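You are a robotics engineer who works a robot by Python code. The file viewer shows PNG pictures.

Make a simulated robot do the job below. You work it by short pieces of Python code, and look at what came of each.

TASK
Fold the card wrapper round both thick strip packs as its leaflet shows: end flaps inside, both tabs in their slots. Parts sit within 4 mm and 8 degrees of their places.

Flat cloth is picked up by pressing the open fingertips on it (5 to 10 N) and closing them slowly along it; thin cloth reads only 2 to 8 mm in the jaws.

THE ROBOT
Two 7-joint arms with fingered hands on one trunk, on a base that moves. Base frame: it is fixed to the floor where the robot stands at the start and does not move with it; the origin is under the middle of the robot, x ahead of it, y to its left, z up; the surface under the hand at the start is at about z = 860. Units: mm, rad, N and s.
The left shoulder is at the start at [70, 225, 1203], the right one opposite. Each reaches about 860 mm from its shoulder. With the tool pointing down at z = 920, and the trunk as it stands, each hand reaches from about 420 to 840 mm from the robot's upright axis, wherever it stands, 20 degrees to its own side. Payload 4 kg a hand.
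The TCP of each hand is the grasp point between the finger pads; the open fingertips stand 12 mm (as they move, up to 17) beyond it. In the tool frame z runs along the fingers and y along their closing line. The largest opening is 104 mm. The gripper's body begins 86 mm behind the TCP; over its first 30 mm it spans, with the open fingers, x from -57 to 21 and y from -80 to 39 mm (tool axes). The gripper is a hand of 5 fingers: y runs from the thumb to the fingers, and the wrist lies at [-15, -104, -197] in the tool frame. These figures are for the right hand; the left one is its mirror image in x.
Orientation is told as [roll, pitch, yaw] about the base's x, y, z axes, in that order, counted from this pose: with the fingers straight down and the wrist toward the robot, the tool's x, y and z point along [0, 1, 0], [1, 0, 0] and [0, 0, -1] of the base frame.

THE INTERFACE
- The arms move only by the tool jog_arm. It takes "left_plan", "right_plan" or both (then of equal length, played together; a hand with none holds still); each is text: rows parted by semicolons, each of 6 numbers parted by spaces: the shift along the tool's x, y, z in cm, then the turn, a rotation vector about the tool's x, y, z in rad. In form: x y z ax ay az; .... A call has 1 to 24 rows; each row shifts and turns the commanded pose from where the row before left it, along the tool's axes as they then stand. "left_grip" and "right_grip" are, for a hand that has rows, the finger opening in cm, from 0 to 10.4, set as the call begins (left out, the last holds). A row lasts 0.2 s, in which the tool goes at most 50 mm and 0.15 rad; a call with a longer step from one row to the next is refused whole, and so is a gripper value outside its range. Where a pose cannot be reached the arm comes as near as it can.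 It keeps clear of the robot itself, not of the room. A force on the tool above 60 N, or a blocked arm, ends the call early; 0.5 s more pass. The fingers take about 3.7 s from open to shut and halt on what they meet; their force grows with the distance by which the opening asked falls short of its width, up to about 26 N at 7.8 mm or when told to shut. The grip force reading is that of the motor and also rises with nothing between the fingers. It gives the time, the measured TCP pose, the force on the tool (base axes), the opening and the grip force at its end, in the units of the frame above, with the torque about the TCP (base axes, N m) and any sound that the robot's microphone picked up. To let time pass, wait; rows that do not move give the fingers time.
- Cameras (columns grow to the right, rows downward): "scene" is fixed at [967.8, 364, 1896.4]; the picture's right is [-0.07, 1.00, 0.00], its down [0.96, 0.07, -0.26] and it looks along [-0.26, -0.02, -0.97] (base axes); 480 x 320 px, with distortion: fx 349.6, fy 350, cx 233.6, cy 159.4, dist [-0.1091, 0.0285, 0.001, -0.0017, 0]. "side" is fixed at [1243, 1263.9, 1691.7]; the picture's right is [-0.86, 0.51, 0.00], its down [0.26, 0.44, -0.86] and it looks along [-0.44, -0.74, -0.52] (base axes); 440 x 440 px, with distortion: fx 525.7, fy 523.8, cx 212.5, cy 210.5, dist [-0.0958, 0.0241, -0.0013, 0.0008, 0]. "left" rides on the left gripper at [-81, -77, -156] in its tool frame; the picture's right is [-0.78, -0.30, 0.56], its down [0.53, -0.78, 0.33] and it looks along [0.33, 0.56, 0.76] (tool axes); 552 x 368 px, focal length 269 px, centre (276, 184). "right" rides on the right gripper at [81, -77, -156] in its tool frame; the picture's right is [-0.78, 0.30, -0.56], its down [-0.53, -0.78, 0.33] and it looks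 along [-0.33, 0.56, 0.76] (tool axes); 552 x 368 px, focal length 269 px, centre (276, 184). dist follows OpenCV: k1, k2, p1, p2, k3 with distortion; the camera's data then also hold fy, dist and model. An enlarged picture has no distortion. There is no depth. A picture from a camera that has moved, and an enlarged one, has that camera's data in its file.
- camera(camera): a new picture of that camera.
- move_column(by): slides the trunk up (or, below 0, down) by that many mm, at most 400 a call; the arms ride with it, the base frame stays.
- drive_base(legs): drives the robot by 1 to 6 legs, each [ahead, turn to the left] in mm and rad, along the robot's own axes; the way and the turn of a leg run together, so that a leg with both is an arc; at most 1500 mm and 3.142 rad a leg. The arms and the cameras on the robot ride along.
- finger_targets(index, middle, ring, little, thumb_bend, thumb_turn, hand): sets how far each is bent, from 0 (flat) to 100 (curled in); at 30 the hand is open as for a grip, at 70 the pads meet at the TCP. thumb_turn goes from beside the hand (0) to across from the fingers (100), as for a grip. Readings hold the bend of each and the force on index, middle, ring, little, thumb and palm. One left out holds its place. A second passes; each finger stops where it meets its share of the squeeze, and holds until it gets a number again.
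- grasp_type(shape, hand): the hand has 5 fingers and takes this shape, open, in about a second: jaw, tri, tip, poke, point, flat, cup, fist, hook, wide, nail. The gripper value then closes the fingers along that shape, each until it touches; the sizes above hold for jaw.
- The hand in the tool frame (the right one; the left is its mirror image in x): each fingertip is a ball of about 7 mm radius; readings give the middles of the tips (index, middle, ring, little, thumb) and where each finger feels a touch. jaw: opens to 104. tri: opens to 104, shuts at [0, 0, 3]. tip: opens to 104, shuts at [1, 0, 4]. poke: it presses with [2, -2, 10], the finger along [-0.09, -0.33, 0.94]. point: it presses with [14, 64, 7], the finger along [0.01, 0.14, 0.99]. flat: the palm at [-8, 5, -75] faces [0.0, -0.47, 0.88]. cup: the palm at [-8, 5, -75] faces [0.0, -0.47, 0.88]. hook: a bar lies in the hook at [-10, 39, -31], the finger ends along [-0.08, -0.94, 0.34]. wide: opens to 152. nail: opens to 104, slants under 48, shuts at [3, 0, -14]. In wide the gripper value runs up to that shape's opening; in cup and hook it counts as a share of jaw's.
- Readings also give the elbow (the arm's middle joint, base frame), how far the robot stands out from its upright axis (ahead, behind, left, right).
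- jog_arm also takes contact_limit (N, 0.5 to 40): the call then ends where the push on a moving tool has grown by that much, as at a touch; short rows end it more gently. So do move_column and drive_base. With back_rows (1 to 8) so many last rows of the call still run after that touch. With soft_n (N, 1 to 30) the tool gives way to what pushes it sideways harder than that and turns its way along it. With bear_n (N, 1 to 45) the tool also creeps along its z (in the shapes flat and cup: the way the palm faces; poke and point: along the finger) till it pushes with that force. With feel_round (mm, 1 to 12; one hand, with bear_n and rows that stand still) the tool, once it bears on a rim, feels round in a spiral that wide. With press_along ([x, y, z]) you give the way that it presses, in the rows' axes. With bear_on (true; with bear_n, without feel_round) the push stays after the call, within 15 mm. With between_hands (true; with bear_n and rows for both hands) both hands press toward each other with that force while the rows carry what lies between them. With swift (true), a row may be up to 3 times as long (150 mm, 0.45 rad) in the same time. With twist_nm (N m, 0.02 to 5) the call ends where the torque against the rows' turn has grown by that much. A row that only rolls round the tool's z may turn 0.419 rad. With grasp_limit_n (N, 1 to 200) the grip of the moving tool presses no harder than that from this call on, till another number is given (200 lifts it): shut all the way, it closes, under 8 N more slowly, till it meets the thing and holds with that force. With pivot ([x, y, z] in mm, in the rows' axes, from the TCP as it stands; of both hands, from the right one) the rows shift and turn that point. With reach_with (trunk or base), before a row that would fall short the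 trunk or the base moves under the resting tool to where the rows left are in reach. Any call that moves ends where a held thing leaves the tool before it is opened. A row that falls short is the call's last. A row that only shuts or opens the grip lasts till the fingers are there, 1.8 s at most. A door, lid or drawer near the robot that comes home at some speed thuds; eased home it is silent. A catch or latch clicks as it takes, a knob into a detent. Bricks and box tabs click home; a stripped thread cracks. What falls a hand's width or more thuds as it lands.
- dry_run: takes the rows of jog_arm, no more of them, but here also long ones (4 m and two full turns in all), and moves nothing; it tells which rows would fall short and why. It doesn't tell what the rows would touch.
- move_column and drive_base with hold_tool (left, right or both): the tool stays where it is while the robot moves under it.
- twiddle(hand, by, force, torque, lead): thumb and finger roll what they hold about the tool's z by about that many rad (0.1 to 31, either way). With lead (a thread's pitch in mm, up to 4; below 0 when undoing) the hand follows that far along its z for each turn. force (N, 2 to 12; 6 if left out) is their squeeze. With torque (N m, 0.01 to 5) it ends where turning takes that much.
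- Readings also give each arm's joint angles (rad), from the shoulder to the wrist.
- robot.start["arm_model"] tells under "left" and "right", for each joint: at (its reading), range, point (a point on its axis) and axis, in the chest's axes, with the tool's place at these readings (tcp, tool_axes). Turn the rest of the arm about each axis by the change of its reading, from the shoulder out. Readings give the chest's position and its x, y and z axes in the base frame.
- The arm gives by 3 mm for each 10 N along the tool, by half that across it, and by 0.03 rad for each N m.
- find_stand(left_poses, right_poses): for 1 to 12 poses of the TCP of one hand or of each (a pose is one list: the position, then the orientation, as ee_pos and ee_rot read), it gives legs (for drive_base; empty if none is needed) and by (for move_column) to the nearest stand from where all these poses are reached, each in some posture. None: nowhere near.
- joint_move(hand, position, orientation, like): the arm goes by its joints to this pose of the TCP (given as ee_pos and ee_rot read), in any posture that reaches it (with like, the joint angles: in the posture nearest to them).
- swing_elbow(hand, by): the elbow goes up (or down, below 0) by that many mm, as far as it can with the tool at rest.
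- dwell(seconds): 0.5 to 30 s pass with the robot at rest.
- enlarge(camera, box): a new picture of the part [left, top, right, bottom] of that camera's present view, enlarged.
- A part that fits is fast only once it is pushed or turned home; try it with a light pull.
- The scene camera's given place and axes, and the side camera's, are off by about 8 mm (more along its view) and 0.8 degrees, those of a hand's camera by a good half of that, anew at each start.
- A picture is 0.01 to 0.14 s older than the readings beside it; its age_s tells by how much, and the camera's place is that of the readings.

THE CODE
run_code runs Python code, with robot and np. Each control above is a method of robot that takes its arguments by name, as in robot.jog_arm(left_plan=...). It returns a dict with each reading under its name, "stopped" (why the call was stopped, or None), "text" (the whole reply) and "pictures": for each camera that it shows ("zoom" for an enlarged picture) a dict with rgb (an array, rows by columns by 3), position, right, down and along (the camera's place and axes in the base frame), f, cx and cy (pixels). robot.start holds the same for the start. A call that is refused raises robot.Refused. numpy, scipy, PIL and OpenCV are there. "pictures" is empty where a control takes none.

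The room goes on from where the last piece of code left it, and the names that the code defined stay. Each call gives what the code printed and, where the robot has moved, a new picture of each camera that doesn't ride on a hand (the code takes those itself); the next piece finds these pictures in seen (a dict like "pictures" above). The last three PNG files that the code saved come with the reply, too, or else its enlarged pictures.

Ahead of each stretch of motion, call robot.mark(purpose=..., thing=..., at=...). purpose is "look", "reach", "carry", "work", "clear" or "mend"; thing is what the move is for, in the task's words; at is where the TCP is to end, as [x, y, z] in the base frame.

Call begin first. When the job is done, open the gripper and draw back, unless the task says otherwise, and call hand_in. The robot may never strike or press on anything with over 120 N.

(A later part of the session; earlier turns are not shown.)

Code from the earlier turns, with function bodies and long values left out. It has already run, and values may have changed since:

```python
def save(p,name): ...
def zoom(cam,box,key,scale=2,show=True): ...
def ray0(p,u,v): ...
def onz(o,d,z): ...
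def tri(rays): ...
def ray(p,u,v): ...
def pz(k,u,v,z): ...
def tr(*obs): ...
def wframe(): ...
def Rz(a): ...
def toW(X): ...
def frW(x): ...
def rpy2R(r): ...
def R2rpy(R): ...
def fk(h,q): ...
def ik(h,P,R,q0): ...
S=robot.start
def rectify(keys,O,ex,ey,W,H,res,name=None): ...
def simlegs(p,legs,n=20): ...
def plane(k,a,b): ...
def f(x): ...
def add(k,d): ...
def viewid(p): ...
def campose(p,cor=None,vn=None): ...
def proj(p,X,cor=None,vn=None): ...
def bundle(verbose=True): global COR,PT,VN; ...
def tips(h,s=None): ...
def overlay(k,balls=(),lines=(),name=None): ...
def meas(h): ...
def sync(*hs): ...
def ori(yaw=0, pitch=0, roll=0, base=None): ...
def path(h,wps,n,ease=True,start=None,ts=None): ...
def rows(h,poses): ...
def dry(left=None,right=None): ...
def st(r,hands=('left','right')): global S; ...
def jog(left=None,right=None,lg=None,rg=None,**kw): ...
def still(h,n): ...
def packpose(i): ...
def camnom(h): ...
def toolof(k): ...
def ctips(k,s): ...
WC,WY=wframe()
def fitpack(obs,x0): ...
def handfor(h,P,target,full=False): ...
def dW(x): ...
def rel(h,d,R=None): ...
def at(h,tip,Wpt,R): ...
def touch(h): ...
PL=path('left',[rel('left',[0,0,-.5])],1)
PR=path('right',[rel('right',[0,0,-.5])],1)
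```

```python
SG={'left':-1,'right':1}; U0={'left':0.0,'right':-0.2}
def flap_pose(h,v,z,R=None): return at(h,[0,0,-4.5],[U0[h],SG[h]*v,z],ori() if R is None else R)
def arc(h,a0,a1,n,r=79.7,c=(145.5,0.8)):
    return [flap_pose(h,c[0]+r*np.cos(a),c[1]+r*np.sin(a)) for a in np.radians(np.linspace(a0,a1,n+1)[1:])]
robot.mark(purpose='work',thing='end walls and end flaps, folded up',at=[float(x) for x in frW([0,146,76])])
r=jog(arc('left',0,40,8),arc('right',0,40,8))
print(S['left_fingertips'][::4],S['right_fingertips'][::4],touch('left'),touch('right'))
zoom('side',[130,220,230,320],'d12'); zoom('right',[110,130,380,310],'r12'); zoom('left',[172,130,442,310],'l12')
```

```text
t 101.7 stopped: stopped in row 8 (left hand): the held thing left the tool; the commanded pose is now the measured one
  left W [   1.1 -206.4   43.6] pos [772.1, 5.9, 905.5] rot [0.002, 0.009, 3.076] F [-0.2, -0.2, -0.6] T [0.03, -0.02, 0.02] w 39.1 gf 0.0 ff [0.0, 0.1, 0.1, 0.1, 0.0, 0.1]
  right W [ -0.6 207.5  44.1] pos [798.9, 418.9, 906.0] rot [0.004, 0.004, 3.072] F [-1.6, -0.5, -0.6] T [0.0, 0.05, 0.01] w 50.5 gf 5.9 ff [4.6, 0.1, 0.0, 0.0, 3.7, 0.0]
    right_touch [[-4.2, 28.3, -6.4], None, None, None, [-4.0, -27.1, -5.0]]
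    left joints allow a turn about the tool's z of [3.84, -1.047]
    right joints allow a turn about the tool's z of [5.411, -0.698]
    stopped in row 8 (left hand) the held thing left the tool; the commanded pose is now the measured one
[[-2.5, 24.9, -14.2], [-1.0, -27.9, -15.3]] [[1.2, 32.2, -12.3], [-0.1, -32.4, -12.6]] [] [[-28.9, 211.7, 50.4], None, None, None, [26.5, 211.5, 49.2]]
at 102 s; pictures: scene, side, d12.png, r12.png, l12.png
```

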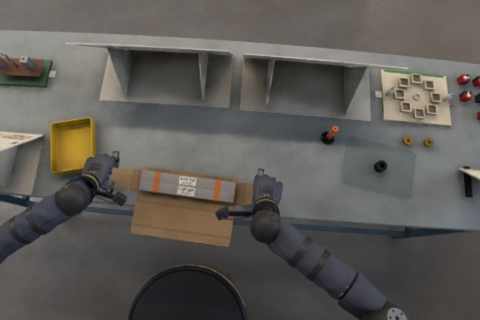

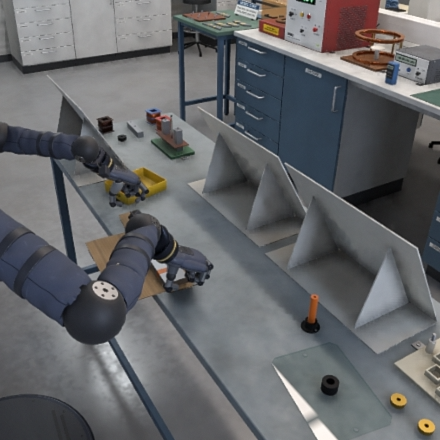

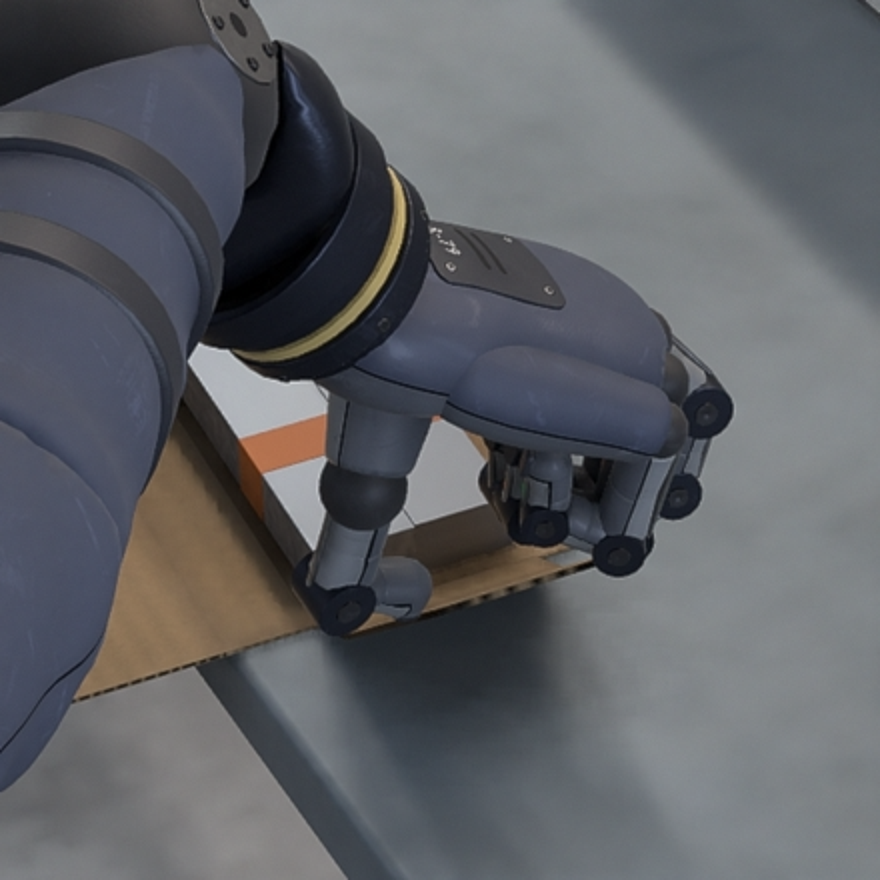

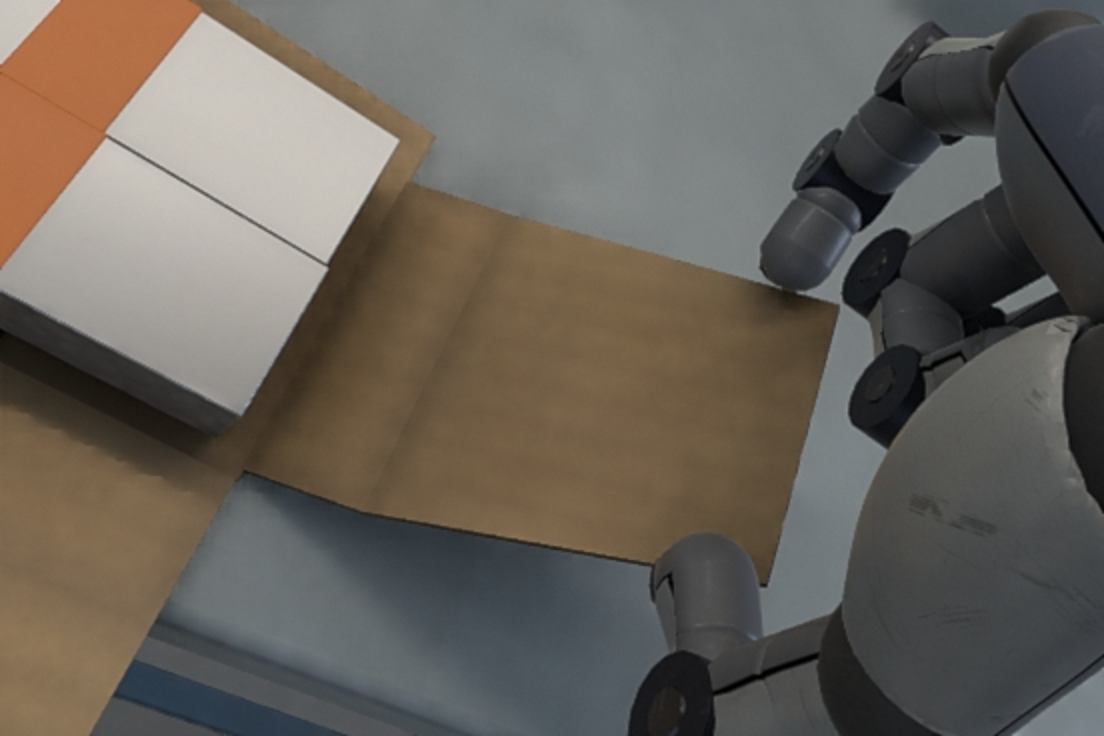

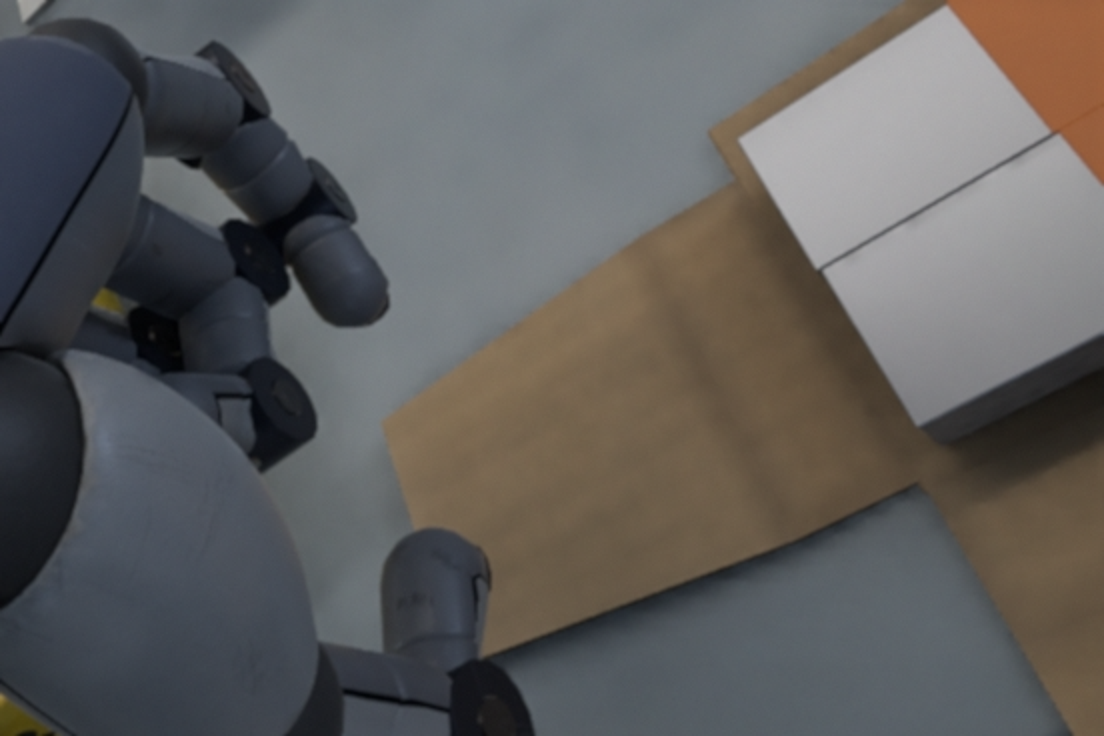

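```python
def pu(k,u,v,uu):
    o,d=ray(k,u,v); o=toW(o); d=d@Rz(WY); return o+d*(uu-o[0])/d[0]
def pv(k,u,v,vv):
    o,d=ray(k,u,v); o=toW(o); d=d@Rz(WY); return o+d*(vv-o[1])/d[1]
print('L tip',pu('l12',383,422,-26.7),'crease',pu('l12',640,237,-33),pu('l12',797,539,33),'notch',pu('l12',917,482,33.3),pu('l12',737,181,-33.3))
print('R tip',pu('r12',839,305,-26.7),pu('r12',767,585,26.7),'crease',pu('r12',505,211,-33),pu('r12',362,512,33),'notch',pu('r12',245,470,33.3))
zoom('side',[100,185,173,258],'d12b'); zoom('scene',[95,150,175,203],'s12b'); zoom('left',[240,215,380,308],'l12b')
```

```text
L tip [ -26.7 -239.6    1.6] crease [ -33.  -169.6   -1.2] [  33.  -169.9   -3.4] notch [  33.3 -147.3   -3.4] [ -33.3 -147.3   -3.6]
R tip [-26.7 218.4  56.7] [ 26.7 219.3  55.8] crease [-33.  165.2  10.5] [ 33.  166.4  10.2] notch [ 33.3 147.    1.4]
at 102 s; pictures: d12b.png, s12b.png, l12b.png
```

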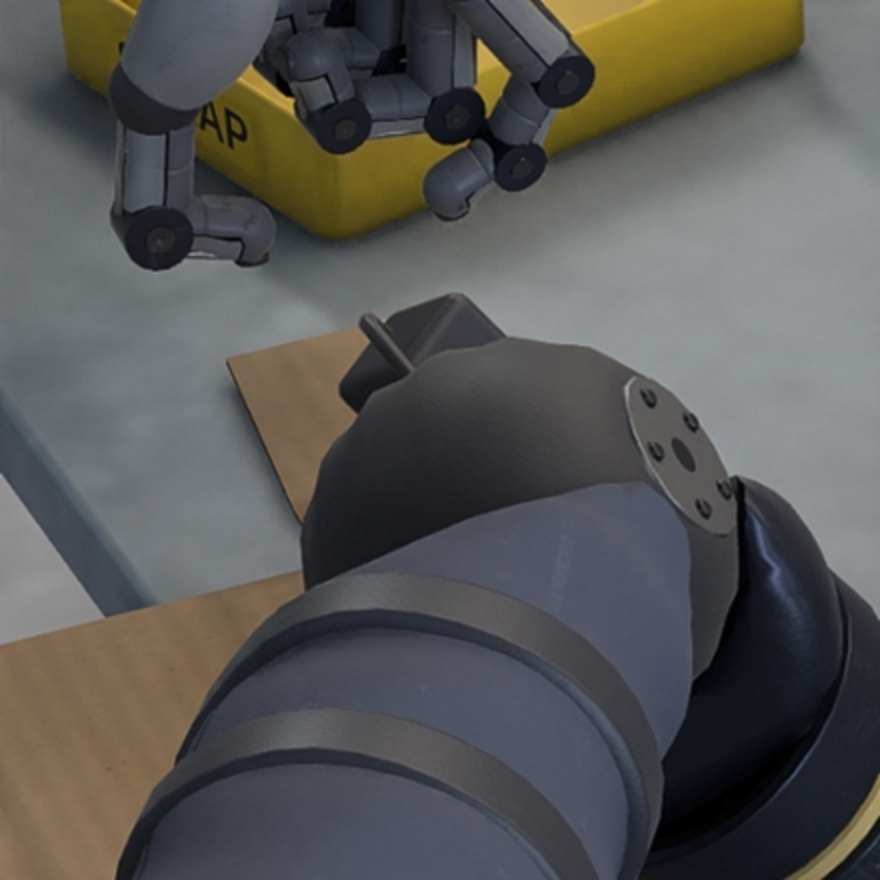

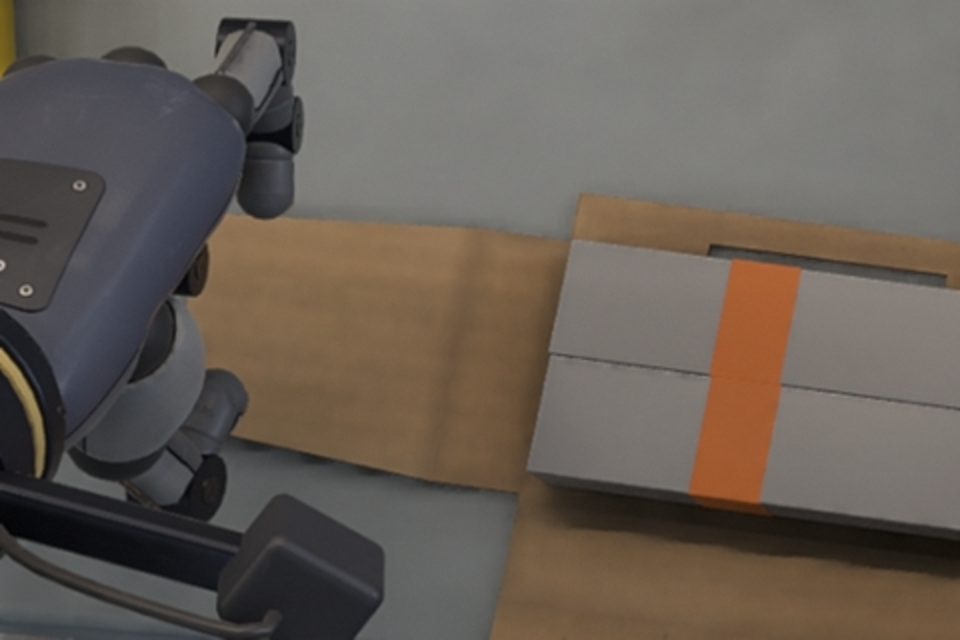

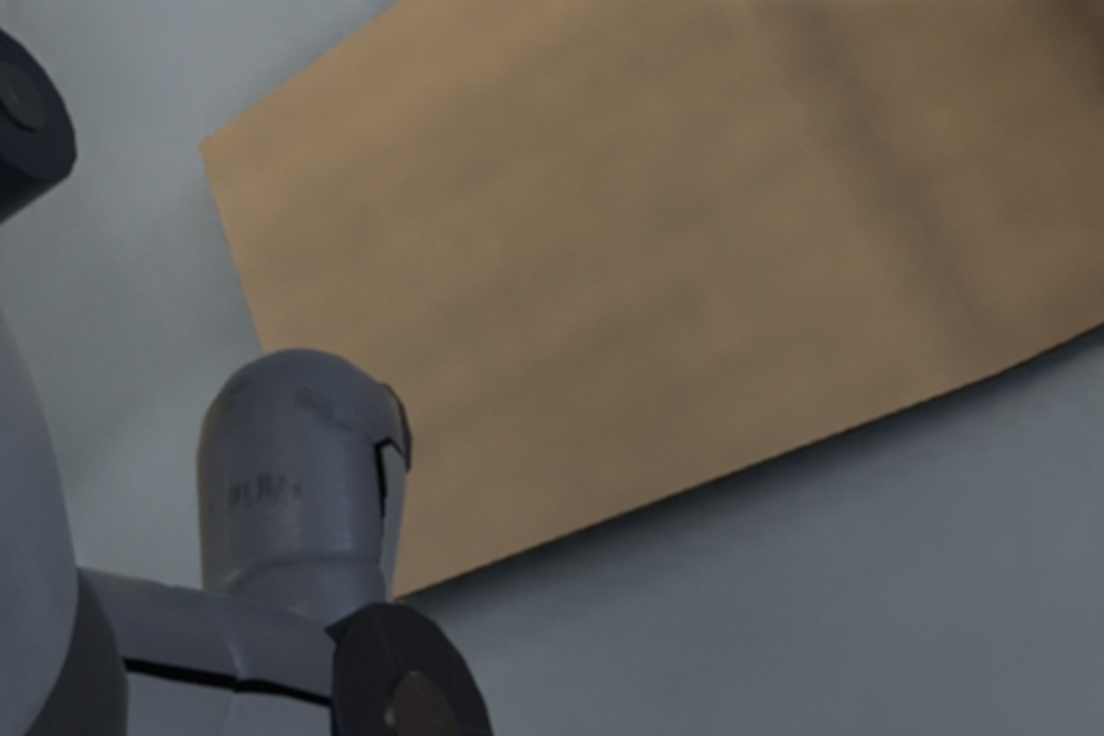

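```python
print(toW(tr(('d12b',227,360),('l12b',393,600))[0]),pv('d12b',227,360,-238.3),pv('dC',211,231,-238.3))
robot.mark(purpose='mend',thing='left end flap',at=[float(x) for x in frW([0,-225,9])])
r=robot.grasp_type(shape='tip',hand='left'); st(r); sync('left')
PL=path('left',[(frW([0.3,-223,25]),ori()),(frW([0.3,-225,12]),None)],9)
r=jog(PL,None,lg=64,grasp_limit_n=9)
print(S['left_fingertips'][::4],toW(tips('left')[[0,4]]),S['right_grip_width'])
zoom('left',[182,170,362,290],'l11')
```

```text
[  29.7 -230.7    8.4] [  27.6 -238.3    3.6] [  27.1 -238.3   -0.5]
t 102.6 stopped: None
  left W [   1.2 -206.7   43.3] pos [772.2, 5.6, 905.2] rot [0.003, 0.012, 3.077] F [0.7, 0.0, -0.1] T [0.02, 0.0, -0.05] w 98.6 gf 0.1 ff [0.1, 0.0, 0.0, 0.0, 0.1, 0.0]
  right W [ -0.5 207.9  43.7] pos [799.0, 419.3, 905.6] rot [0.004, 0.004, 3.072] F [-1.0, 1.5, 0.5] T [0.02, 0.05, -0.01] w 50.5 gf 6.0 ff [4.6, 0.1, 0.0, 0.0, 3.6, 0.1]
    right_touch [[-3.4, 27.6, -5.8], None, None, None, [-3.1, -27.6, -5.3]]
t 104.8 stopped: None
  left W [  -0.3 -223.7   13. ] pos [769.5, -11.3, 874.9] rot [-0.003, 0.0, 3.067] F [0.2, -1.5, -0.4] T [0.0, -0.01, 0.01] w 65.4 gf 0.1 ff [0.0, 0.1, 0.0, 0.1, 0.0, 0.0]
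    right_touch [[-3.6, 28.6, -5.6], None, None, None, [-3.4, -27.1, -4.6]]
    left joints allow a turn about the tool's z of [3.665, -1.222]
[[-0.1, 38.8, 3.9], [-0.1, -40.1, 2.9]] [[ -39.1 -223.4    9.1]
 [  39.8 -223.8   10.1]] 50.5
at 105 s; pictures: scene, side, l11.png
```

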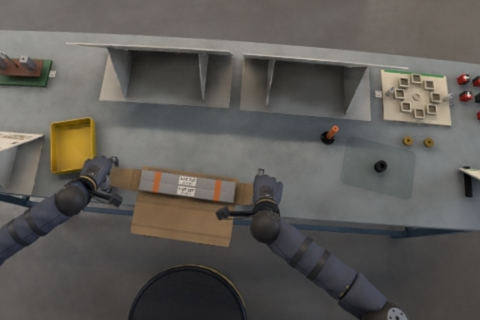

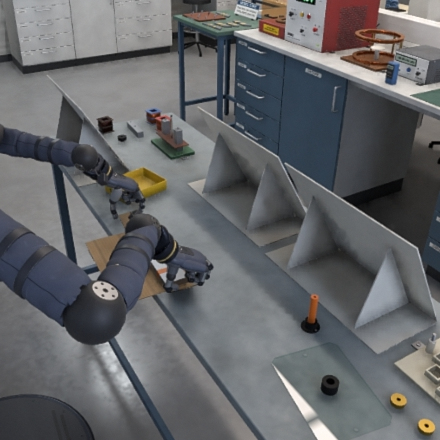

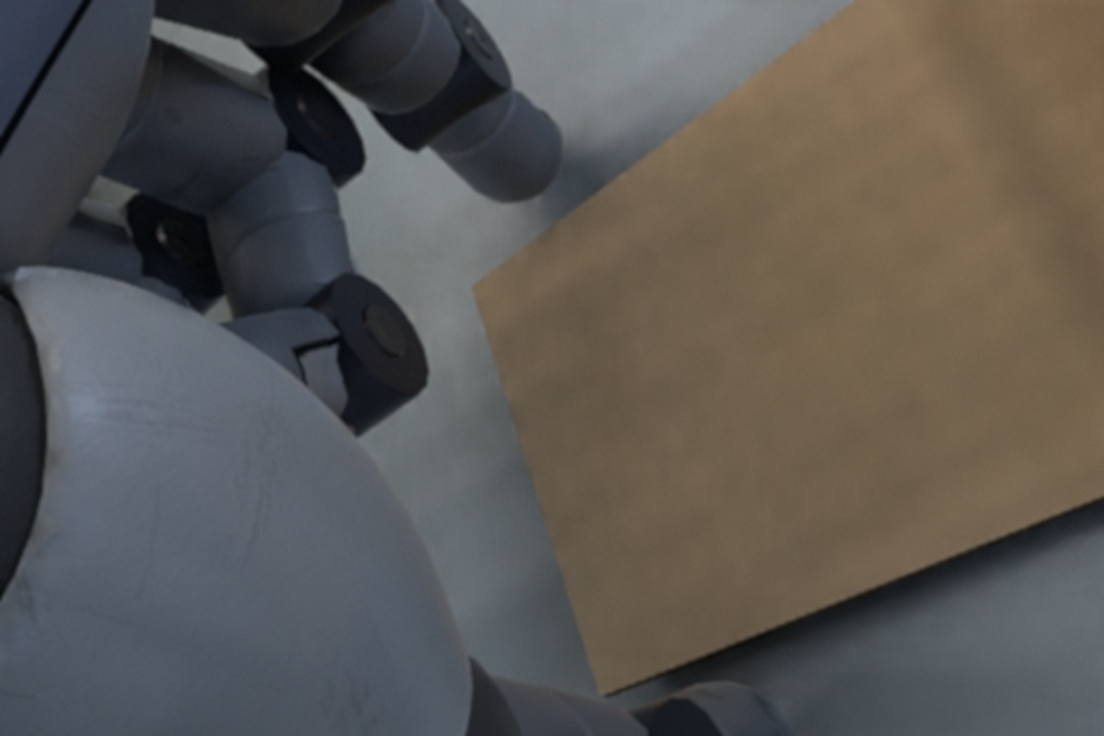

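```python
PL=path('left',[(frW([0.3,-225,8]),None)],1)
r=jog(PL*3,None,bear_n=2)
r=jog(still('left',4),None,lg=44,grasp_limit_n=8)
print(S['left_fingertips'][::4],toW(tips('left')[[0,4]]),touch('left'))
if S['left_grip_width']>50:
    TP={'left':np.array([0,0,4.5]),'right':np.array([-3.5,0,-5.3])}
    def flap_pose(h,v,z,R=None): return at(h,TP[h],[U0[h],SG[h]*v,z],ori() if R is None else R)
    w=toW(meas('left')[0]+meas('left')[1]@TP['left']); rl=abs(w[1])-145.5; print(w,rl)
    sync('left')
    robot.mark(purpose='work',thing='end walls and end flaps, folded up',at=[float(x) for x in frW([0,-146,82])])
    r=jog(arc('left',3,40,7,r=rl-.3),None)
    print(S['left_fingertips'][::4],touch('left'),touch('right'))
zoom('left',[172,130,442,310],'l12')
```

```text
t 105.9 stopped: None
  left W [  -0.6 -223.6   10.4] pos [769.2, -11.2, 872.3] rot [-0.004, -0.004, 3.067] F [0.7, 0.7, 3.2] T [0.04, 0.14, -0.04] w 61.8 gf 0.1 ff [3.4, 0.1, 0.1, 0.1, 0.0, 0.1]
    left_mean force [-0.22, 0.09, 4.16]
    left_touch [[-2.9, 41.6, 12.3], None, None, None, None]
    right_mean force [-0.91, 0.69, 0.14]
    right_touch [[-3.6, 28.0, -5.8], None, None, None, [-3.4, -26.2, -5.3]]
    left joints allow a turn about the tool's z of [3.665, -1.222]
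t 107.8 stopped: None
  left W [  -1.2 -224.7   11.1] pos [768.5, -12.2, 873.0] rot [-0.004, -0.003, 3.068] F [-1.3, 0.2, 3.9] T [0.03, 0.06, -0.01] w 38.4 gf 1.3 ff [3.5, 0.0, 0.1, 0.1, 0.7, 0.0]
    left_mean force [-0.61, 0.0, 4.13]
    left_touch [[0.5, 26.2, 10.9], None, None, None, [0.3, -26.3, 9.8]]
    right_mean force [-1.0, 0.88, 0.01]
    right_touch [[-4.1, 28.1, -5.9], None, None, None, [-3.9, -27.1, -4.9]]
    left joints allow a turn about the tool's z of [3.665, -1.222]
[[-0.1, 25.7, 3.8], [-0.3, -26.9, 3.1]] [[ -27.  -224.4    7.4]
 [  25.6 -224.5    7.9]] [[-27.5, -225.0, 0.3], None, None, None, [25.0, -225.1, 1.2]]
at 108 s; pictures: scene, side, l12.png
```

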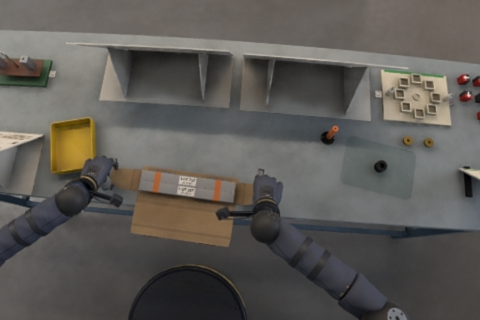

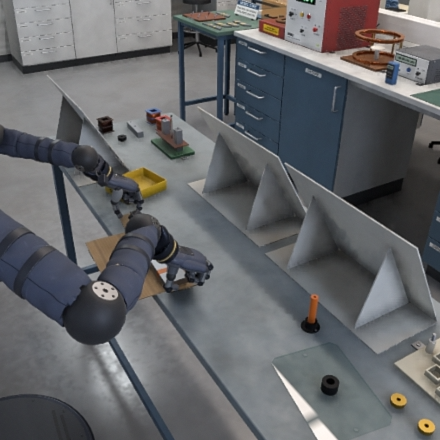

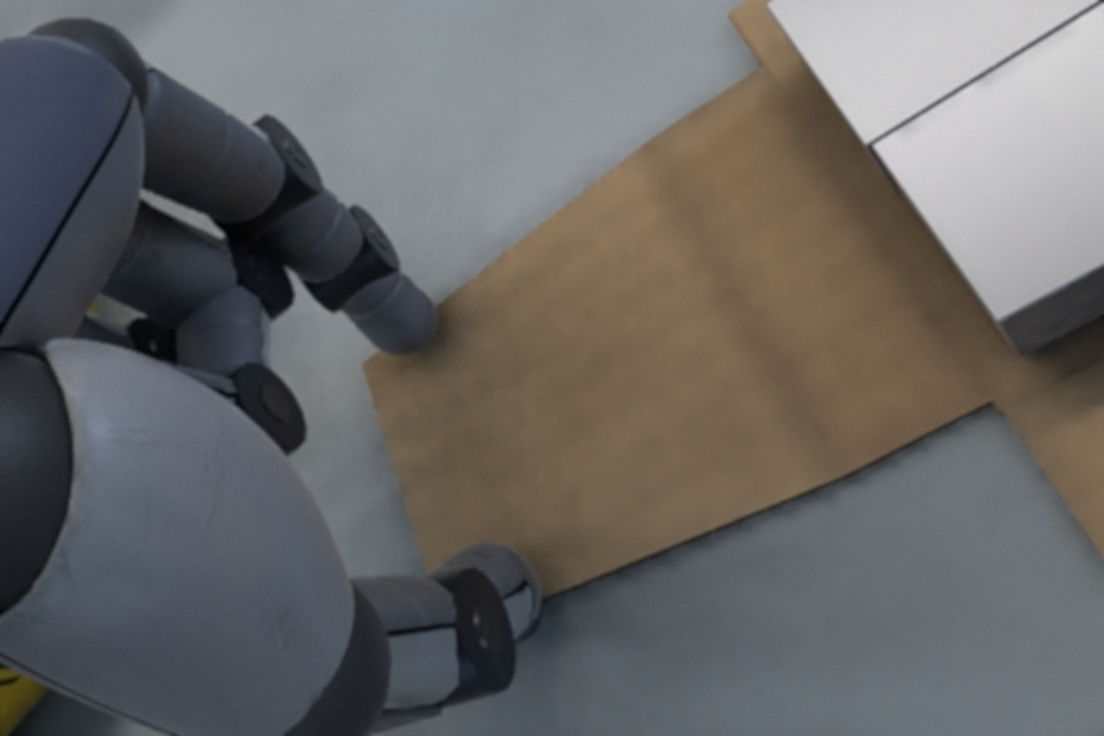

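```python
robot.mark(purpose='mend',thing='left end flap',at=[float(x) for x in frW([0,-226,-4])])
sync('left')
r=jog(path('left',[(frW([-0.3,-226,19]),ori())],2),None)
r=robot.grasp_type(shape='nail',hand='left'); st(r)
PL=path('left',[(frW([-0.3,-226.5,16]),ori()),(frW([-0.3,-227,7]),None)],11,ts=[.75,1],ease=False)
r=jog(PL,None,lg=55,grasp_limit_n=9)
print(S['left_fingertips'][::4],toW(tips('left')[[0,4]]),S['right_grip_width'])
zoom('left',[182,170,362,290],'l11');zoom('side',[100,185,173,258],'d12b')
```

```text
t 108.6 stopped: stopped in row 2 (left hand): the held thing left the tool; the commanded pose is now the measured one
  left W [   1.7 -226.1   15.6] pos [771.3, -13.8, 877.5] rot [0.005, 0.004, 3.074] F [0.4, 0.5, -0.4] T [-0.01, 0.01, 0.0] w 43.7 gf 0.0 ff [0.0, 0.0, 0.0, 0.0, 0.0, 0.1]
    right_touch [[-3.8, 27.7, -5.7], None, None, None, [-2.9, -27.0, -5.7]]
    left joints allow a turn about the tool's z of [3.665, -1.222]
    stopped in row 2 (left hand) the held thing left the tool; the commanded pose is now the measured one
t 109.5 stopped: None
  left W [   1.4 -226.4   15.7] pos [771.0, -14.1, 877.6] rot [0.005, 0.004, 3.074] F [-0.2, 0.0, -0.5] T [-0.01, -0.02, 0.01] w 99.2 gf 0.1 ff [0.1, 0.1, 0.1, 0.0, 0.0, 0.1]
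  right W [ -0.3 207.9  43.9] pos [799.2, 419.3, 905.8] rot [0.004, 0.004, 3.07] F [-0.6, 0.4, 1.1] T [0.01, -0.01, 0.03] w 50.5 gf 6.0 ff [4.2, 0.0, 0.0, 0.0, 3.8, 0.1]
    right_touch [[-3.5, 27.9, -6.1], None, None, None, [-2.9, -27.4, -5.2]]
t 112.6 stopped: None
  left W [   0.1 -227.7    6.9] pos [769.6, -15.3, 868.8] rot [0.005, 0.004, 3.074] F [-0.2, -0.4, -0.5] T [-0.04, 0.01, 0.0] w 55.3 gf 0.1 ff [0.1, 0.1, 0.0, 0.0, 0.0, 0.0]
    right_touch [[-4.0, 27.2, -6.1], None, None, None, [-3.3, -26.9, -4.1]]
    left joints allow a turn about the tool's z of [3.665, -1.222]
[[-0.4, 33.9, -7.6], [-0.3, -35.9, -9.6]] [[ -33.9 -227.3   14.4]
 [  35.9 -227.3   16.6]] 50.5
at 113 s; pictures: scene, side, l11.png, d12b.png
```

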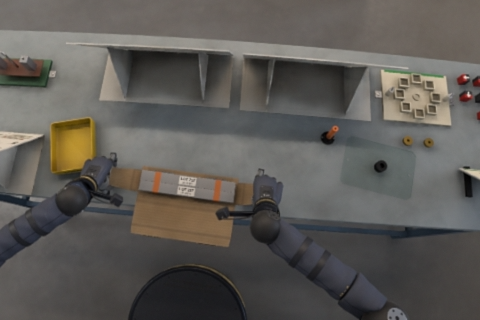

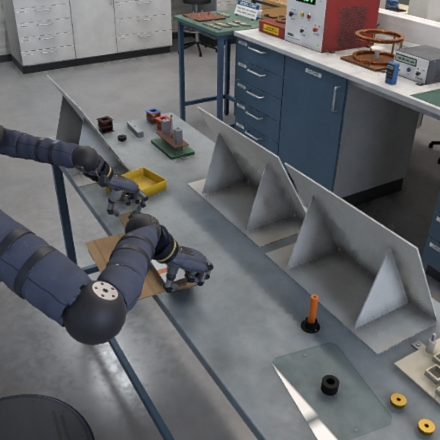

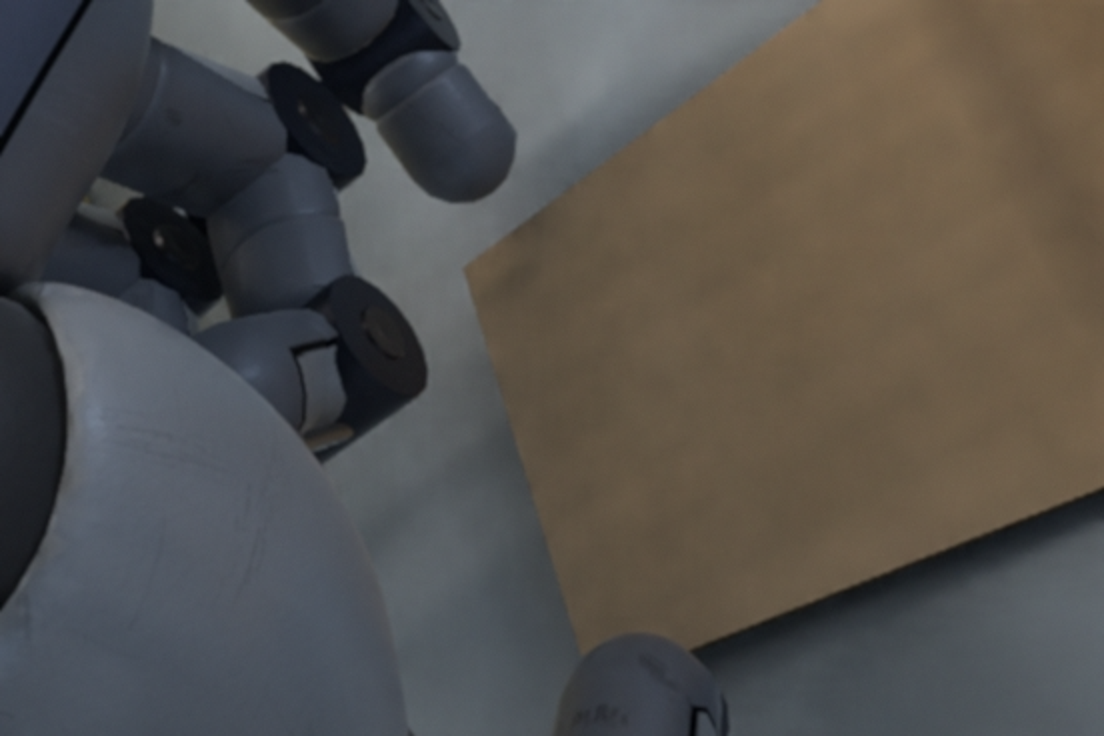

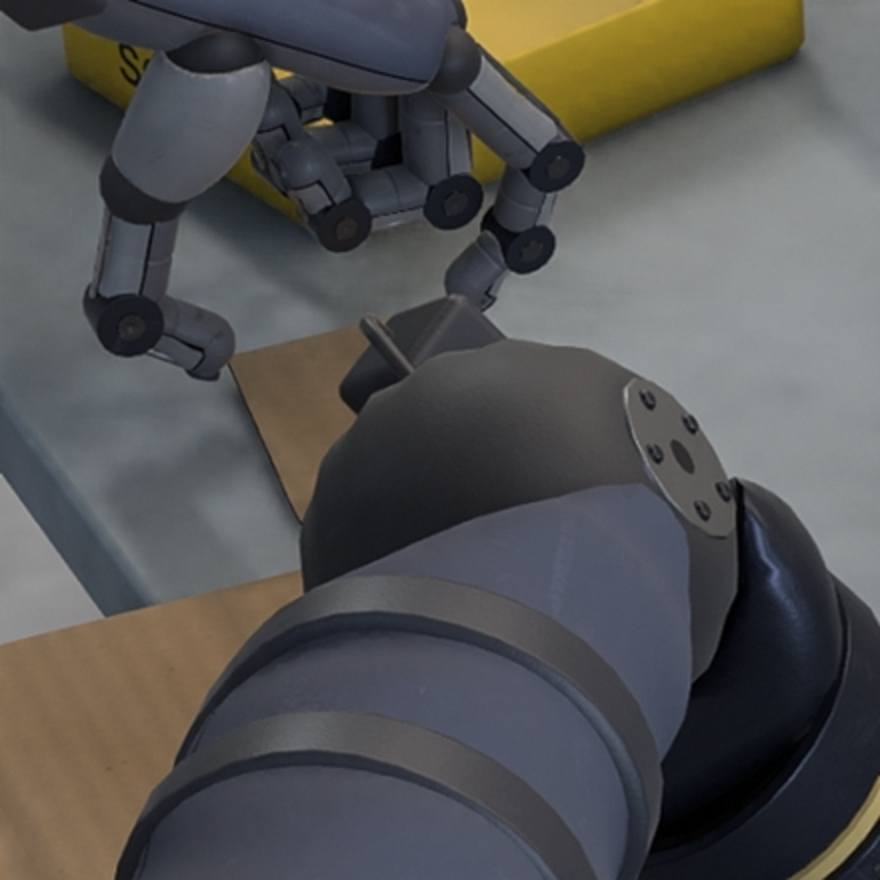

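```python
RL=ori(pitch=-1.3)
PL=path('left',[(frW([-1.2,-225,-1]),RL)],2)
r=jog(PL+[PL[-1]]*4,None,bear_n=7)
print(S['left_fingertips'][::4],toW(tips('left')[[0,4]]),touch('left'))
PL=path('left',[rel('left',[0.3,0,-3])],1)
r=jog(PL*4,None,lg=51.5,bear_n=7)
print(S['left_fingertips'][::4],toW(tips('left')[[0,4]]),touch('left'))
zoom('left',[182,170,362,290],'l11');zoom('side',[100,185,173,258],'d12b')
```

```text
t 114.0 stopped: None
  left W [  -2.1 -223.5   -1.8] pos [767.7, -11.0, 860.1] rot [0.002, -0.022, 3.075] F [0.0, -1.5, 7.0] T [-0.06, -0.28, -0.05] w 54.8 gf 0.1 ff [0.0, 0.0, 0.1, 0.1, 7.9, 0.0]
    left_mean force [1.73, -1.1, 8.72]
    left_touch [None, None, None, None, [4.3, -32.3, -0.8]]
    right_mean force [-1.37, 0.79, 0.11]
    right_touch [[-4.5, 28.7, -5.1], None, None, None, [-3.1, -26.8, -5.6]]
    left joints allow a turn about the tool's z of [3.665, -1.396]
[[-0.2, 35.1, -9.1], [0.8, -35.4, -10.3]] [[ -37.  -223.4    8.1]
 [  33.5 -224.2    7.7]] [None, None, None, None, [30.2, -227.8, -1.7]]
t 115.3 stopped: None
  left W [  -0.1 -226.4   -3.8] pos [769.5, -14.0, 858.1] rot [0.002, -0.025, 3.075] F [1.5, -0.2, 4.2] T [0.0, -0.05, 0.0] w 51.8 gf 5.1 ff [4.1, 0.0, 0.0, 0.0, 6.2, 0.0]
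    left_mean force [1.28, -1.03, 6.03]
    left_touch [[1.1, 27.8, -4.3], None, None, None, [1.7, -28.0, -4.3]]
    right_mean force [-0.69, 1.05, 0.15]
    right_touch [[-4.4, 29.7, -5.3], None, None, None, [-2.5, -27.0, -4.3]]
    left joints allow a turn about the tool's z of [3.665, -1.396]
[[-1.1, 30.8, -9.9], [0.7, -32.3, -12.2]] [[ -30.7 -225.4    6.9]
 [  32.5 -227.     7.6]] [[-27.8, -227.6, 1.2], None, None, None, [28.0, -228.0, -0.2]]
at 115 s; pictures: scene, side, l11.png, d12b.png
```

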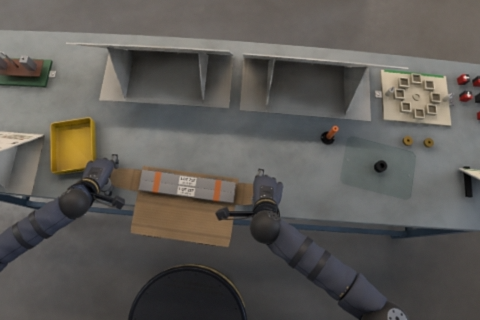

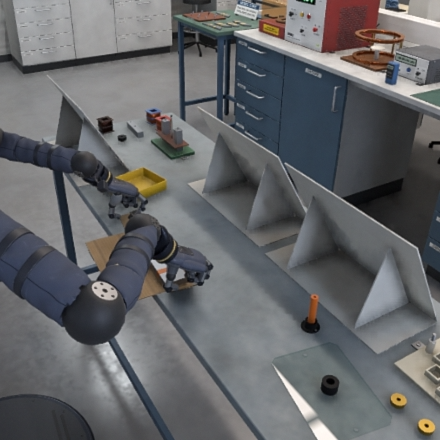

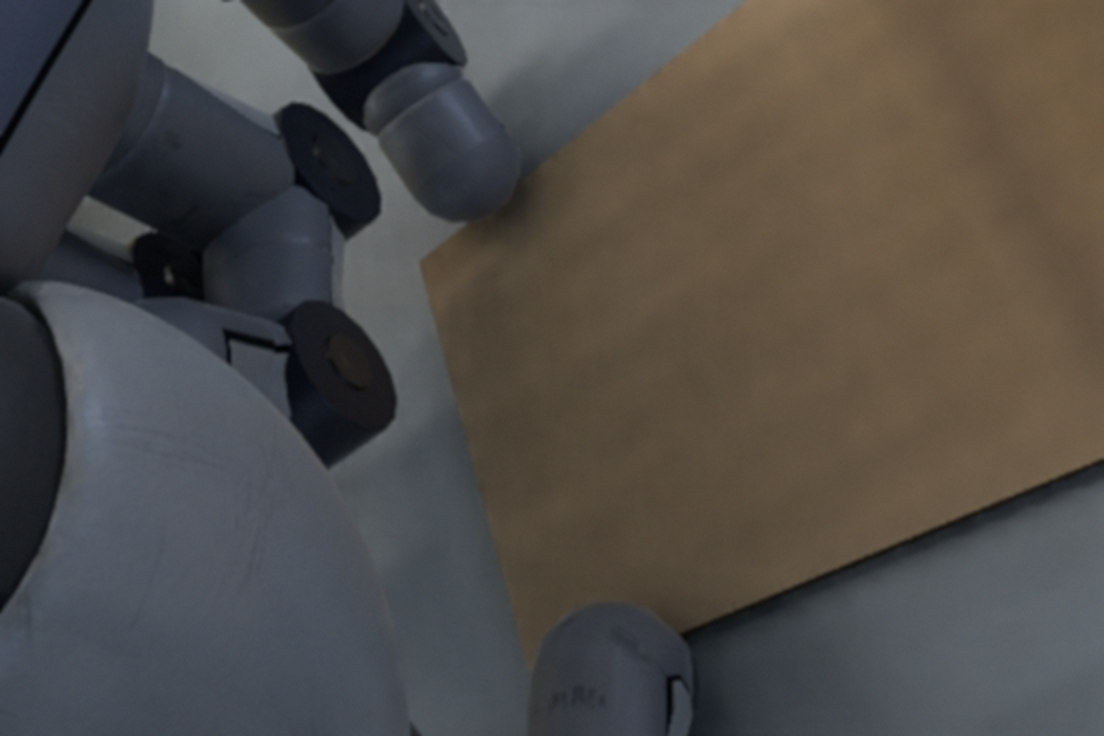

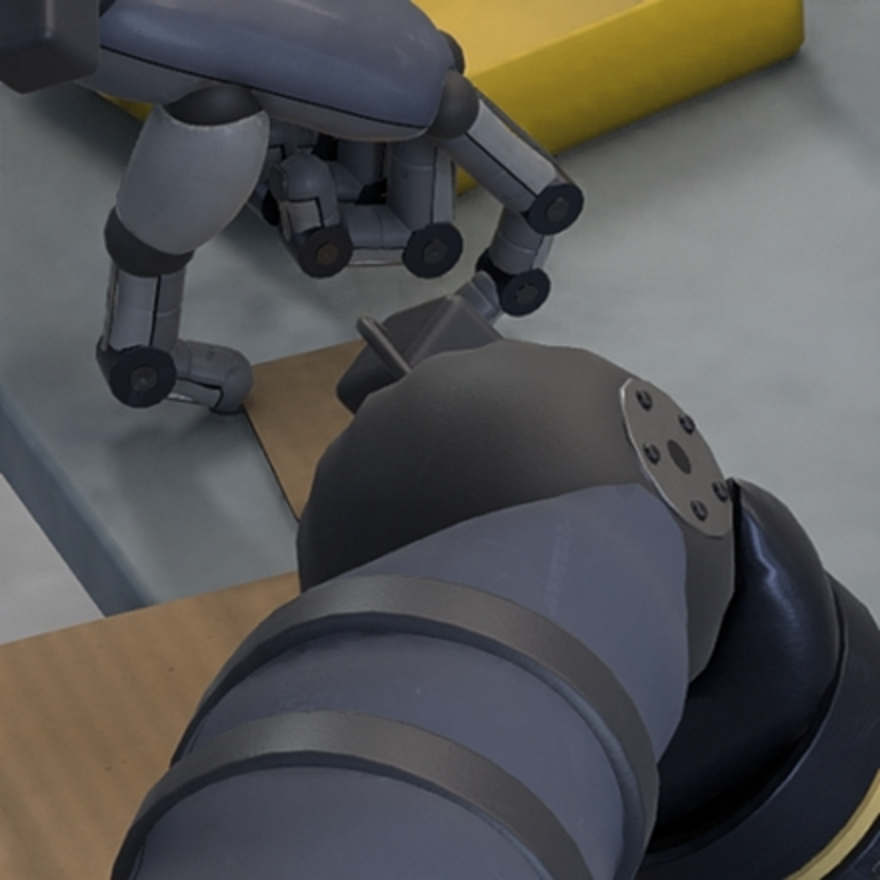

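```python
r=jog(still('left',2),None,lg=40,bear_n=5,grasp_limit_n=8)
TP={'left':np.array([0,0,-4.5]),'right':np.array([-3.5,0,-5.3])}
def flap_pose(h,v,z,R=None): return at(h,TP[h],[U0[h],SG[h]*v,z],ori() if R is None else R)
w=toW(meas('left')[0]+meas('left')[1]@TP['left']); rl=abs(w[1])-145.5; print(w,rl,touch('left'))
if S['left_grip_width']>48:
    robot.mark(purpose='work',thing='end walls and end flaps, folded up',at=[float(x) for x in frW([0,-160,78])])
    PL=[flap_pose('left',145.5+(rl-.6)*np.cos(np.radians(a)),1.5+(rl-.6)*np.sin(np.radians(a)),ori(pitch=-1.3,roll=a*.82)) for a in np.linspace(0,40,9)[1:]]
    r=jog(PL,None)
    print(S['left_fingertips'][::4],touch('left'),touch('right'))
zoom('left',[172,130,442,310],'l12')
```

```text
t 116.0 stopped: None
  left W [   0.1 -226.6   -4.3] pos [769.7, -14.2, 857.6] rot [0.002, -0.023, 3.075] F [1.8, -1.0, 3.5] T [0.01, -0.1, -0.02] w 51.5 gf 8.2 ff [5.3, 0.0, 0.0, 0.0, 8.6, 0.0]
    left_mean force [1.35, -1.06, 4.33]
    left_touch [[3.6, 28.1, -5.0], None, None, None, [-0.6, -28.2, -5.2]]
    right_mean force [0.0, 0.72, -0.26]
    right_touch [[-3.7, 29.2, -4.1], None, None, None, [-2.8, -26.4, -6.1]]
    left joints allow a turn about the tool's z of [3.665, -1.396]
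[   0.2 -226.6    0.2] 81.0810145668523 [[-27.9, -230.2, 1.4], None, None, None, [28.4, -225.9, 0.3]]
t 118.1 stopped: None
  left W [  -0.1 -208.3   46.2] pos [770.8, 4.1, 908.1] rot [0.577, -0.025, 3.071] F [0.6, -1.6, 1.0] T [-0.01, -0.03, -0.02] w 52.2 gf 7.8 ff [4.4, 0.1, 0.0, 0.0, 5.4, 0.0]
    left_touch [[4.3, 28.2, -6.1], None, None, None, [0.5, -28.4, -3.8]]
    right_touch [[-3.8, 27.4, -6.0], None, None, None, [-2.3, -26.9, -5.3]]
    left joints allow a turn about the tool's z of [4.014, -1.396]
[[-0.8, 30.6, -11.0], [0.7, -31.6, -12.6]] [[-28.1, -208.5, 54.4], None, None, None, [28.4, -206.7, 49.0]] [[-27.0, 211.3, 50.5], None, None, None, [27.3, 209.6, 50.0]]
at 118 s; pictures: scene, side, l12.png
```

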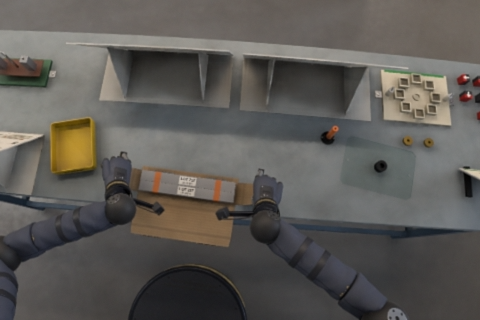

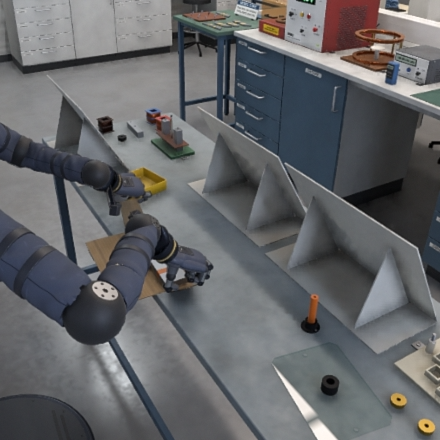

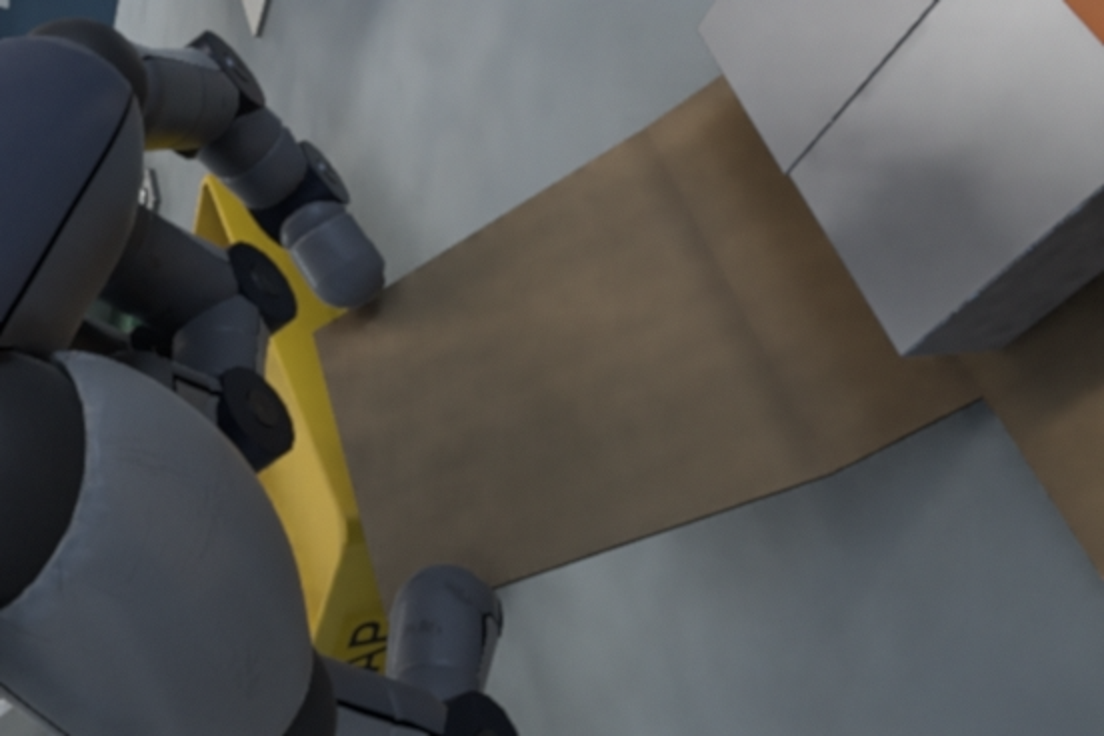

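```python
sync('right')
def arc2(h,a0,a1,n,r,roll0,roll1,pitch=0):
    return [flap_pose(h,145.5+r*np.cos(np.radians(a)),1.0+r*np.sin(np.radians(a)),ori(pitch=pitch,roll=ro)) for a,ro in zip(np.linspace(a0,a1,n+1)[1:],np.linspace(roll0,roll1,n+1)[1:])]
PL=arc2('left',40,80,8,80.4,33,33,-1.3); PR=arc2('right',37,80,8,81,0,-12)
r=jog(PL,PR)
print(touch('left'),touch('right'))
zoom('side',[100,180,230,310],'d12'); zoom('right',[110,150,380,330],'r12'); zoom('left',[172,150,442,330],'l12')
```

```text
t 120.0 stopped: stopped in row 7 (right hand): the held thing left the tool; the commanded pose is now the measured one
  left W [   0.2 -173.4   70. ] pos [773.5, 38.9, 931.9] rot [0.574, -0.026, 3.068] F [-0.2, -1.7, 1.1] T [0.0, 0.02, -0.08] w 51.0 gf 7.9 ff [5.2, 0.1, 0.1, 0.0, 5.3, 0.0]
  right W [ -0.2 170.7  71.4] pos [796.8, 382.2, 933.3] rot [-0.158, -0.004, 3.075] F [-0.5, 0.7, 0.0] T [0.04, 0.01, 0.01] w 37.0 gf 0.1 ff [0.0, 0.0, 0.0, 0.0, 0.0, 0.1]
    left_touch [[3.9, 26.7, -5.6], None, None, None, [4.2, -28.1, -4.4]]
    left joints allow a turn about the tool's z of [4.014, -0.349]
    right joints allow a turn about the tool's z of [5.236, -0.873]
    stopped in row 7 (right hand) the held thing left the tool; the commanded pose is now the measured one
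[[-26.3, -173.5, 77.5], None, None, None, [28.5, -174.6, 75.2]] []
at 120 s; pictures: scene, side, d12.png, r12.png, l12.png
```

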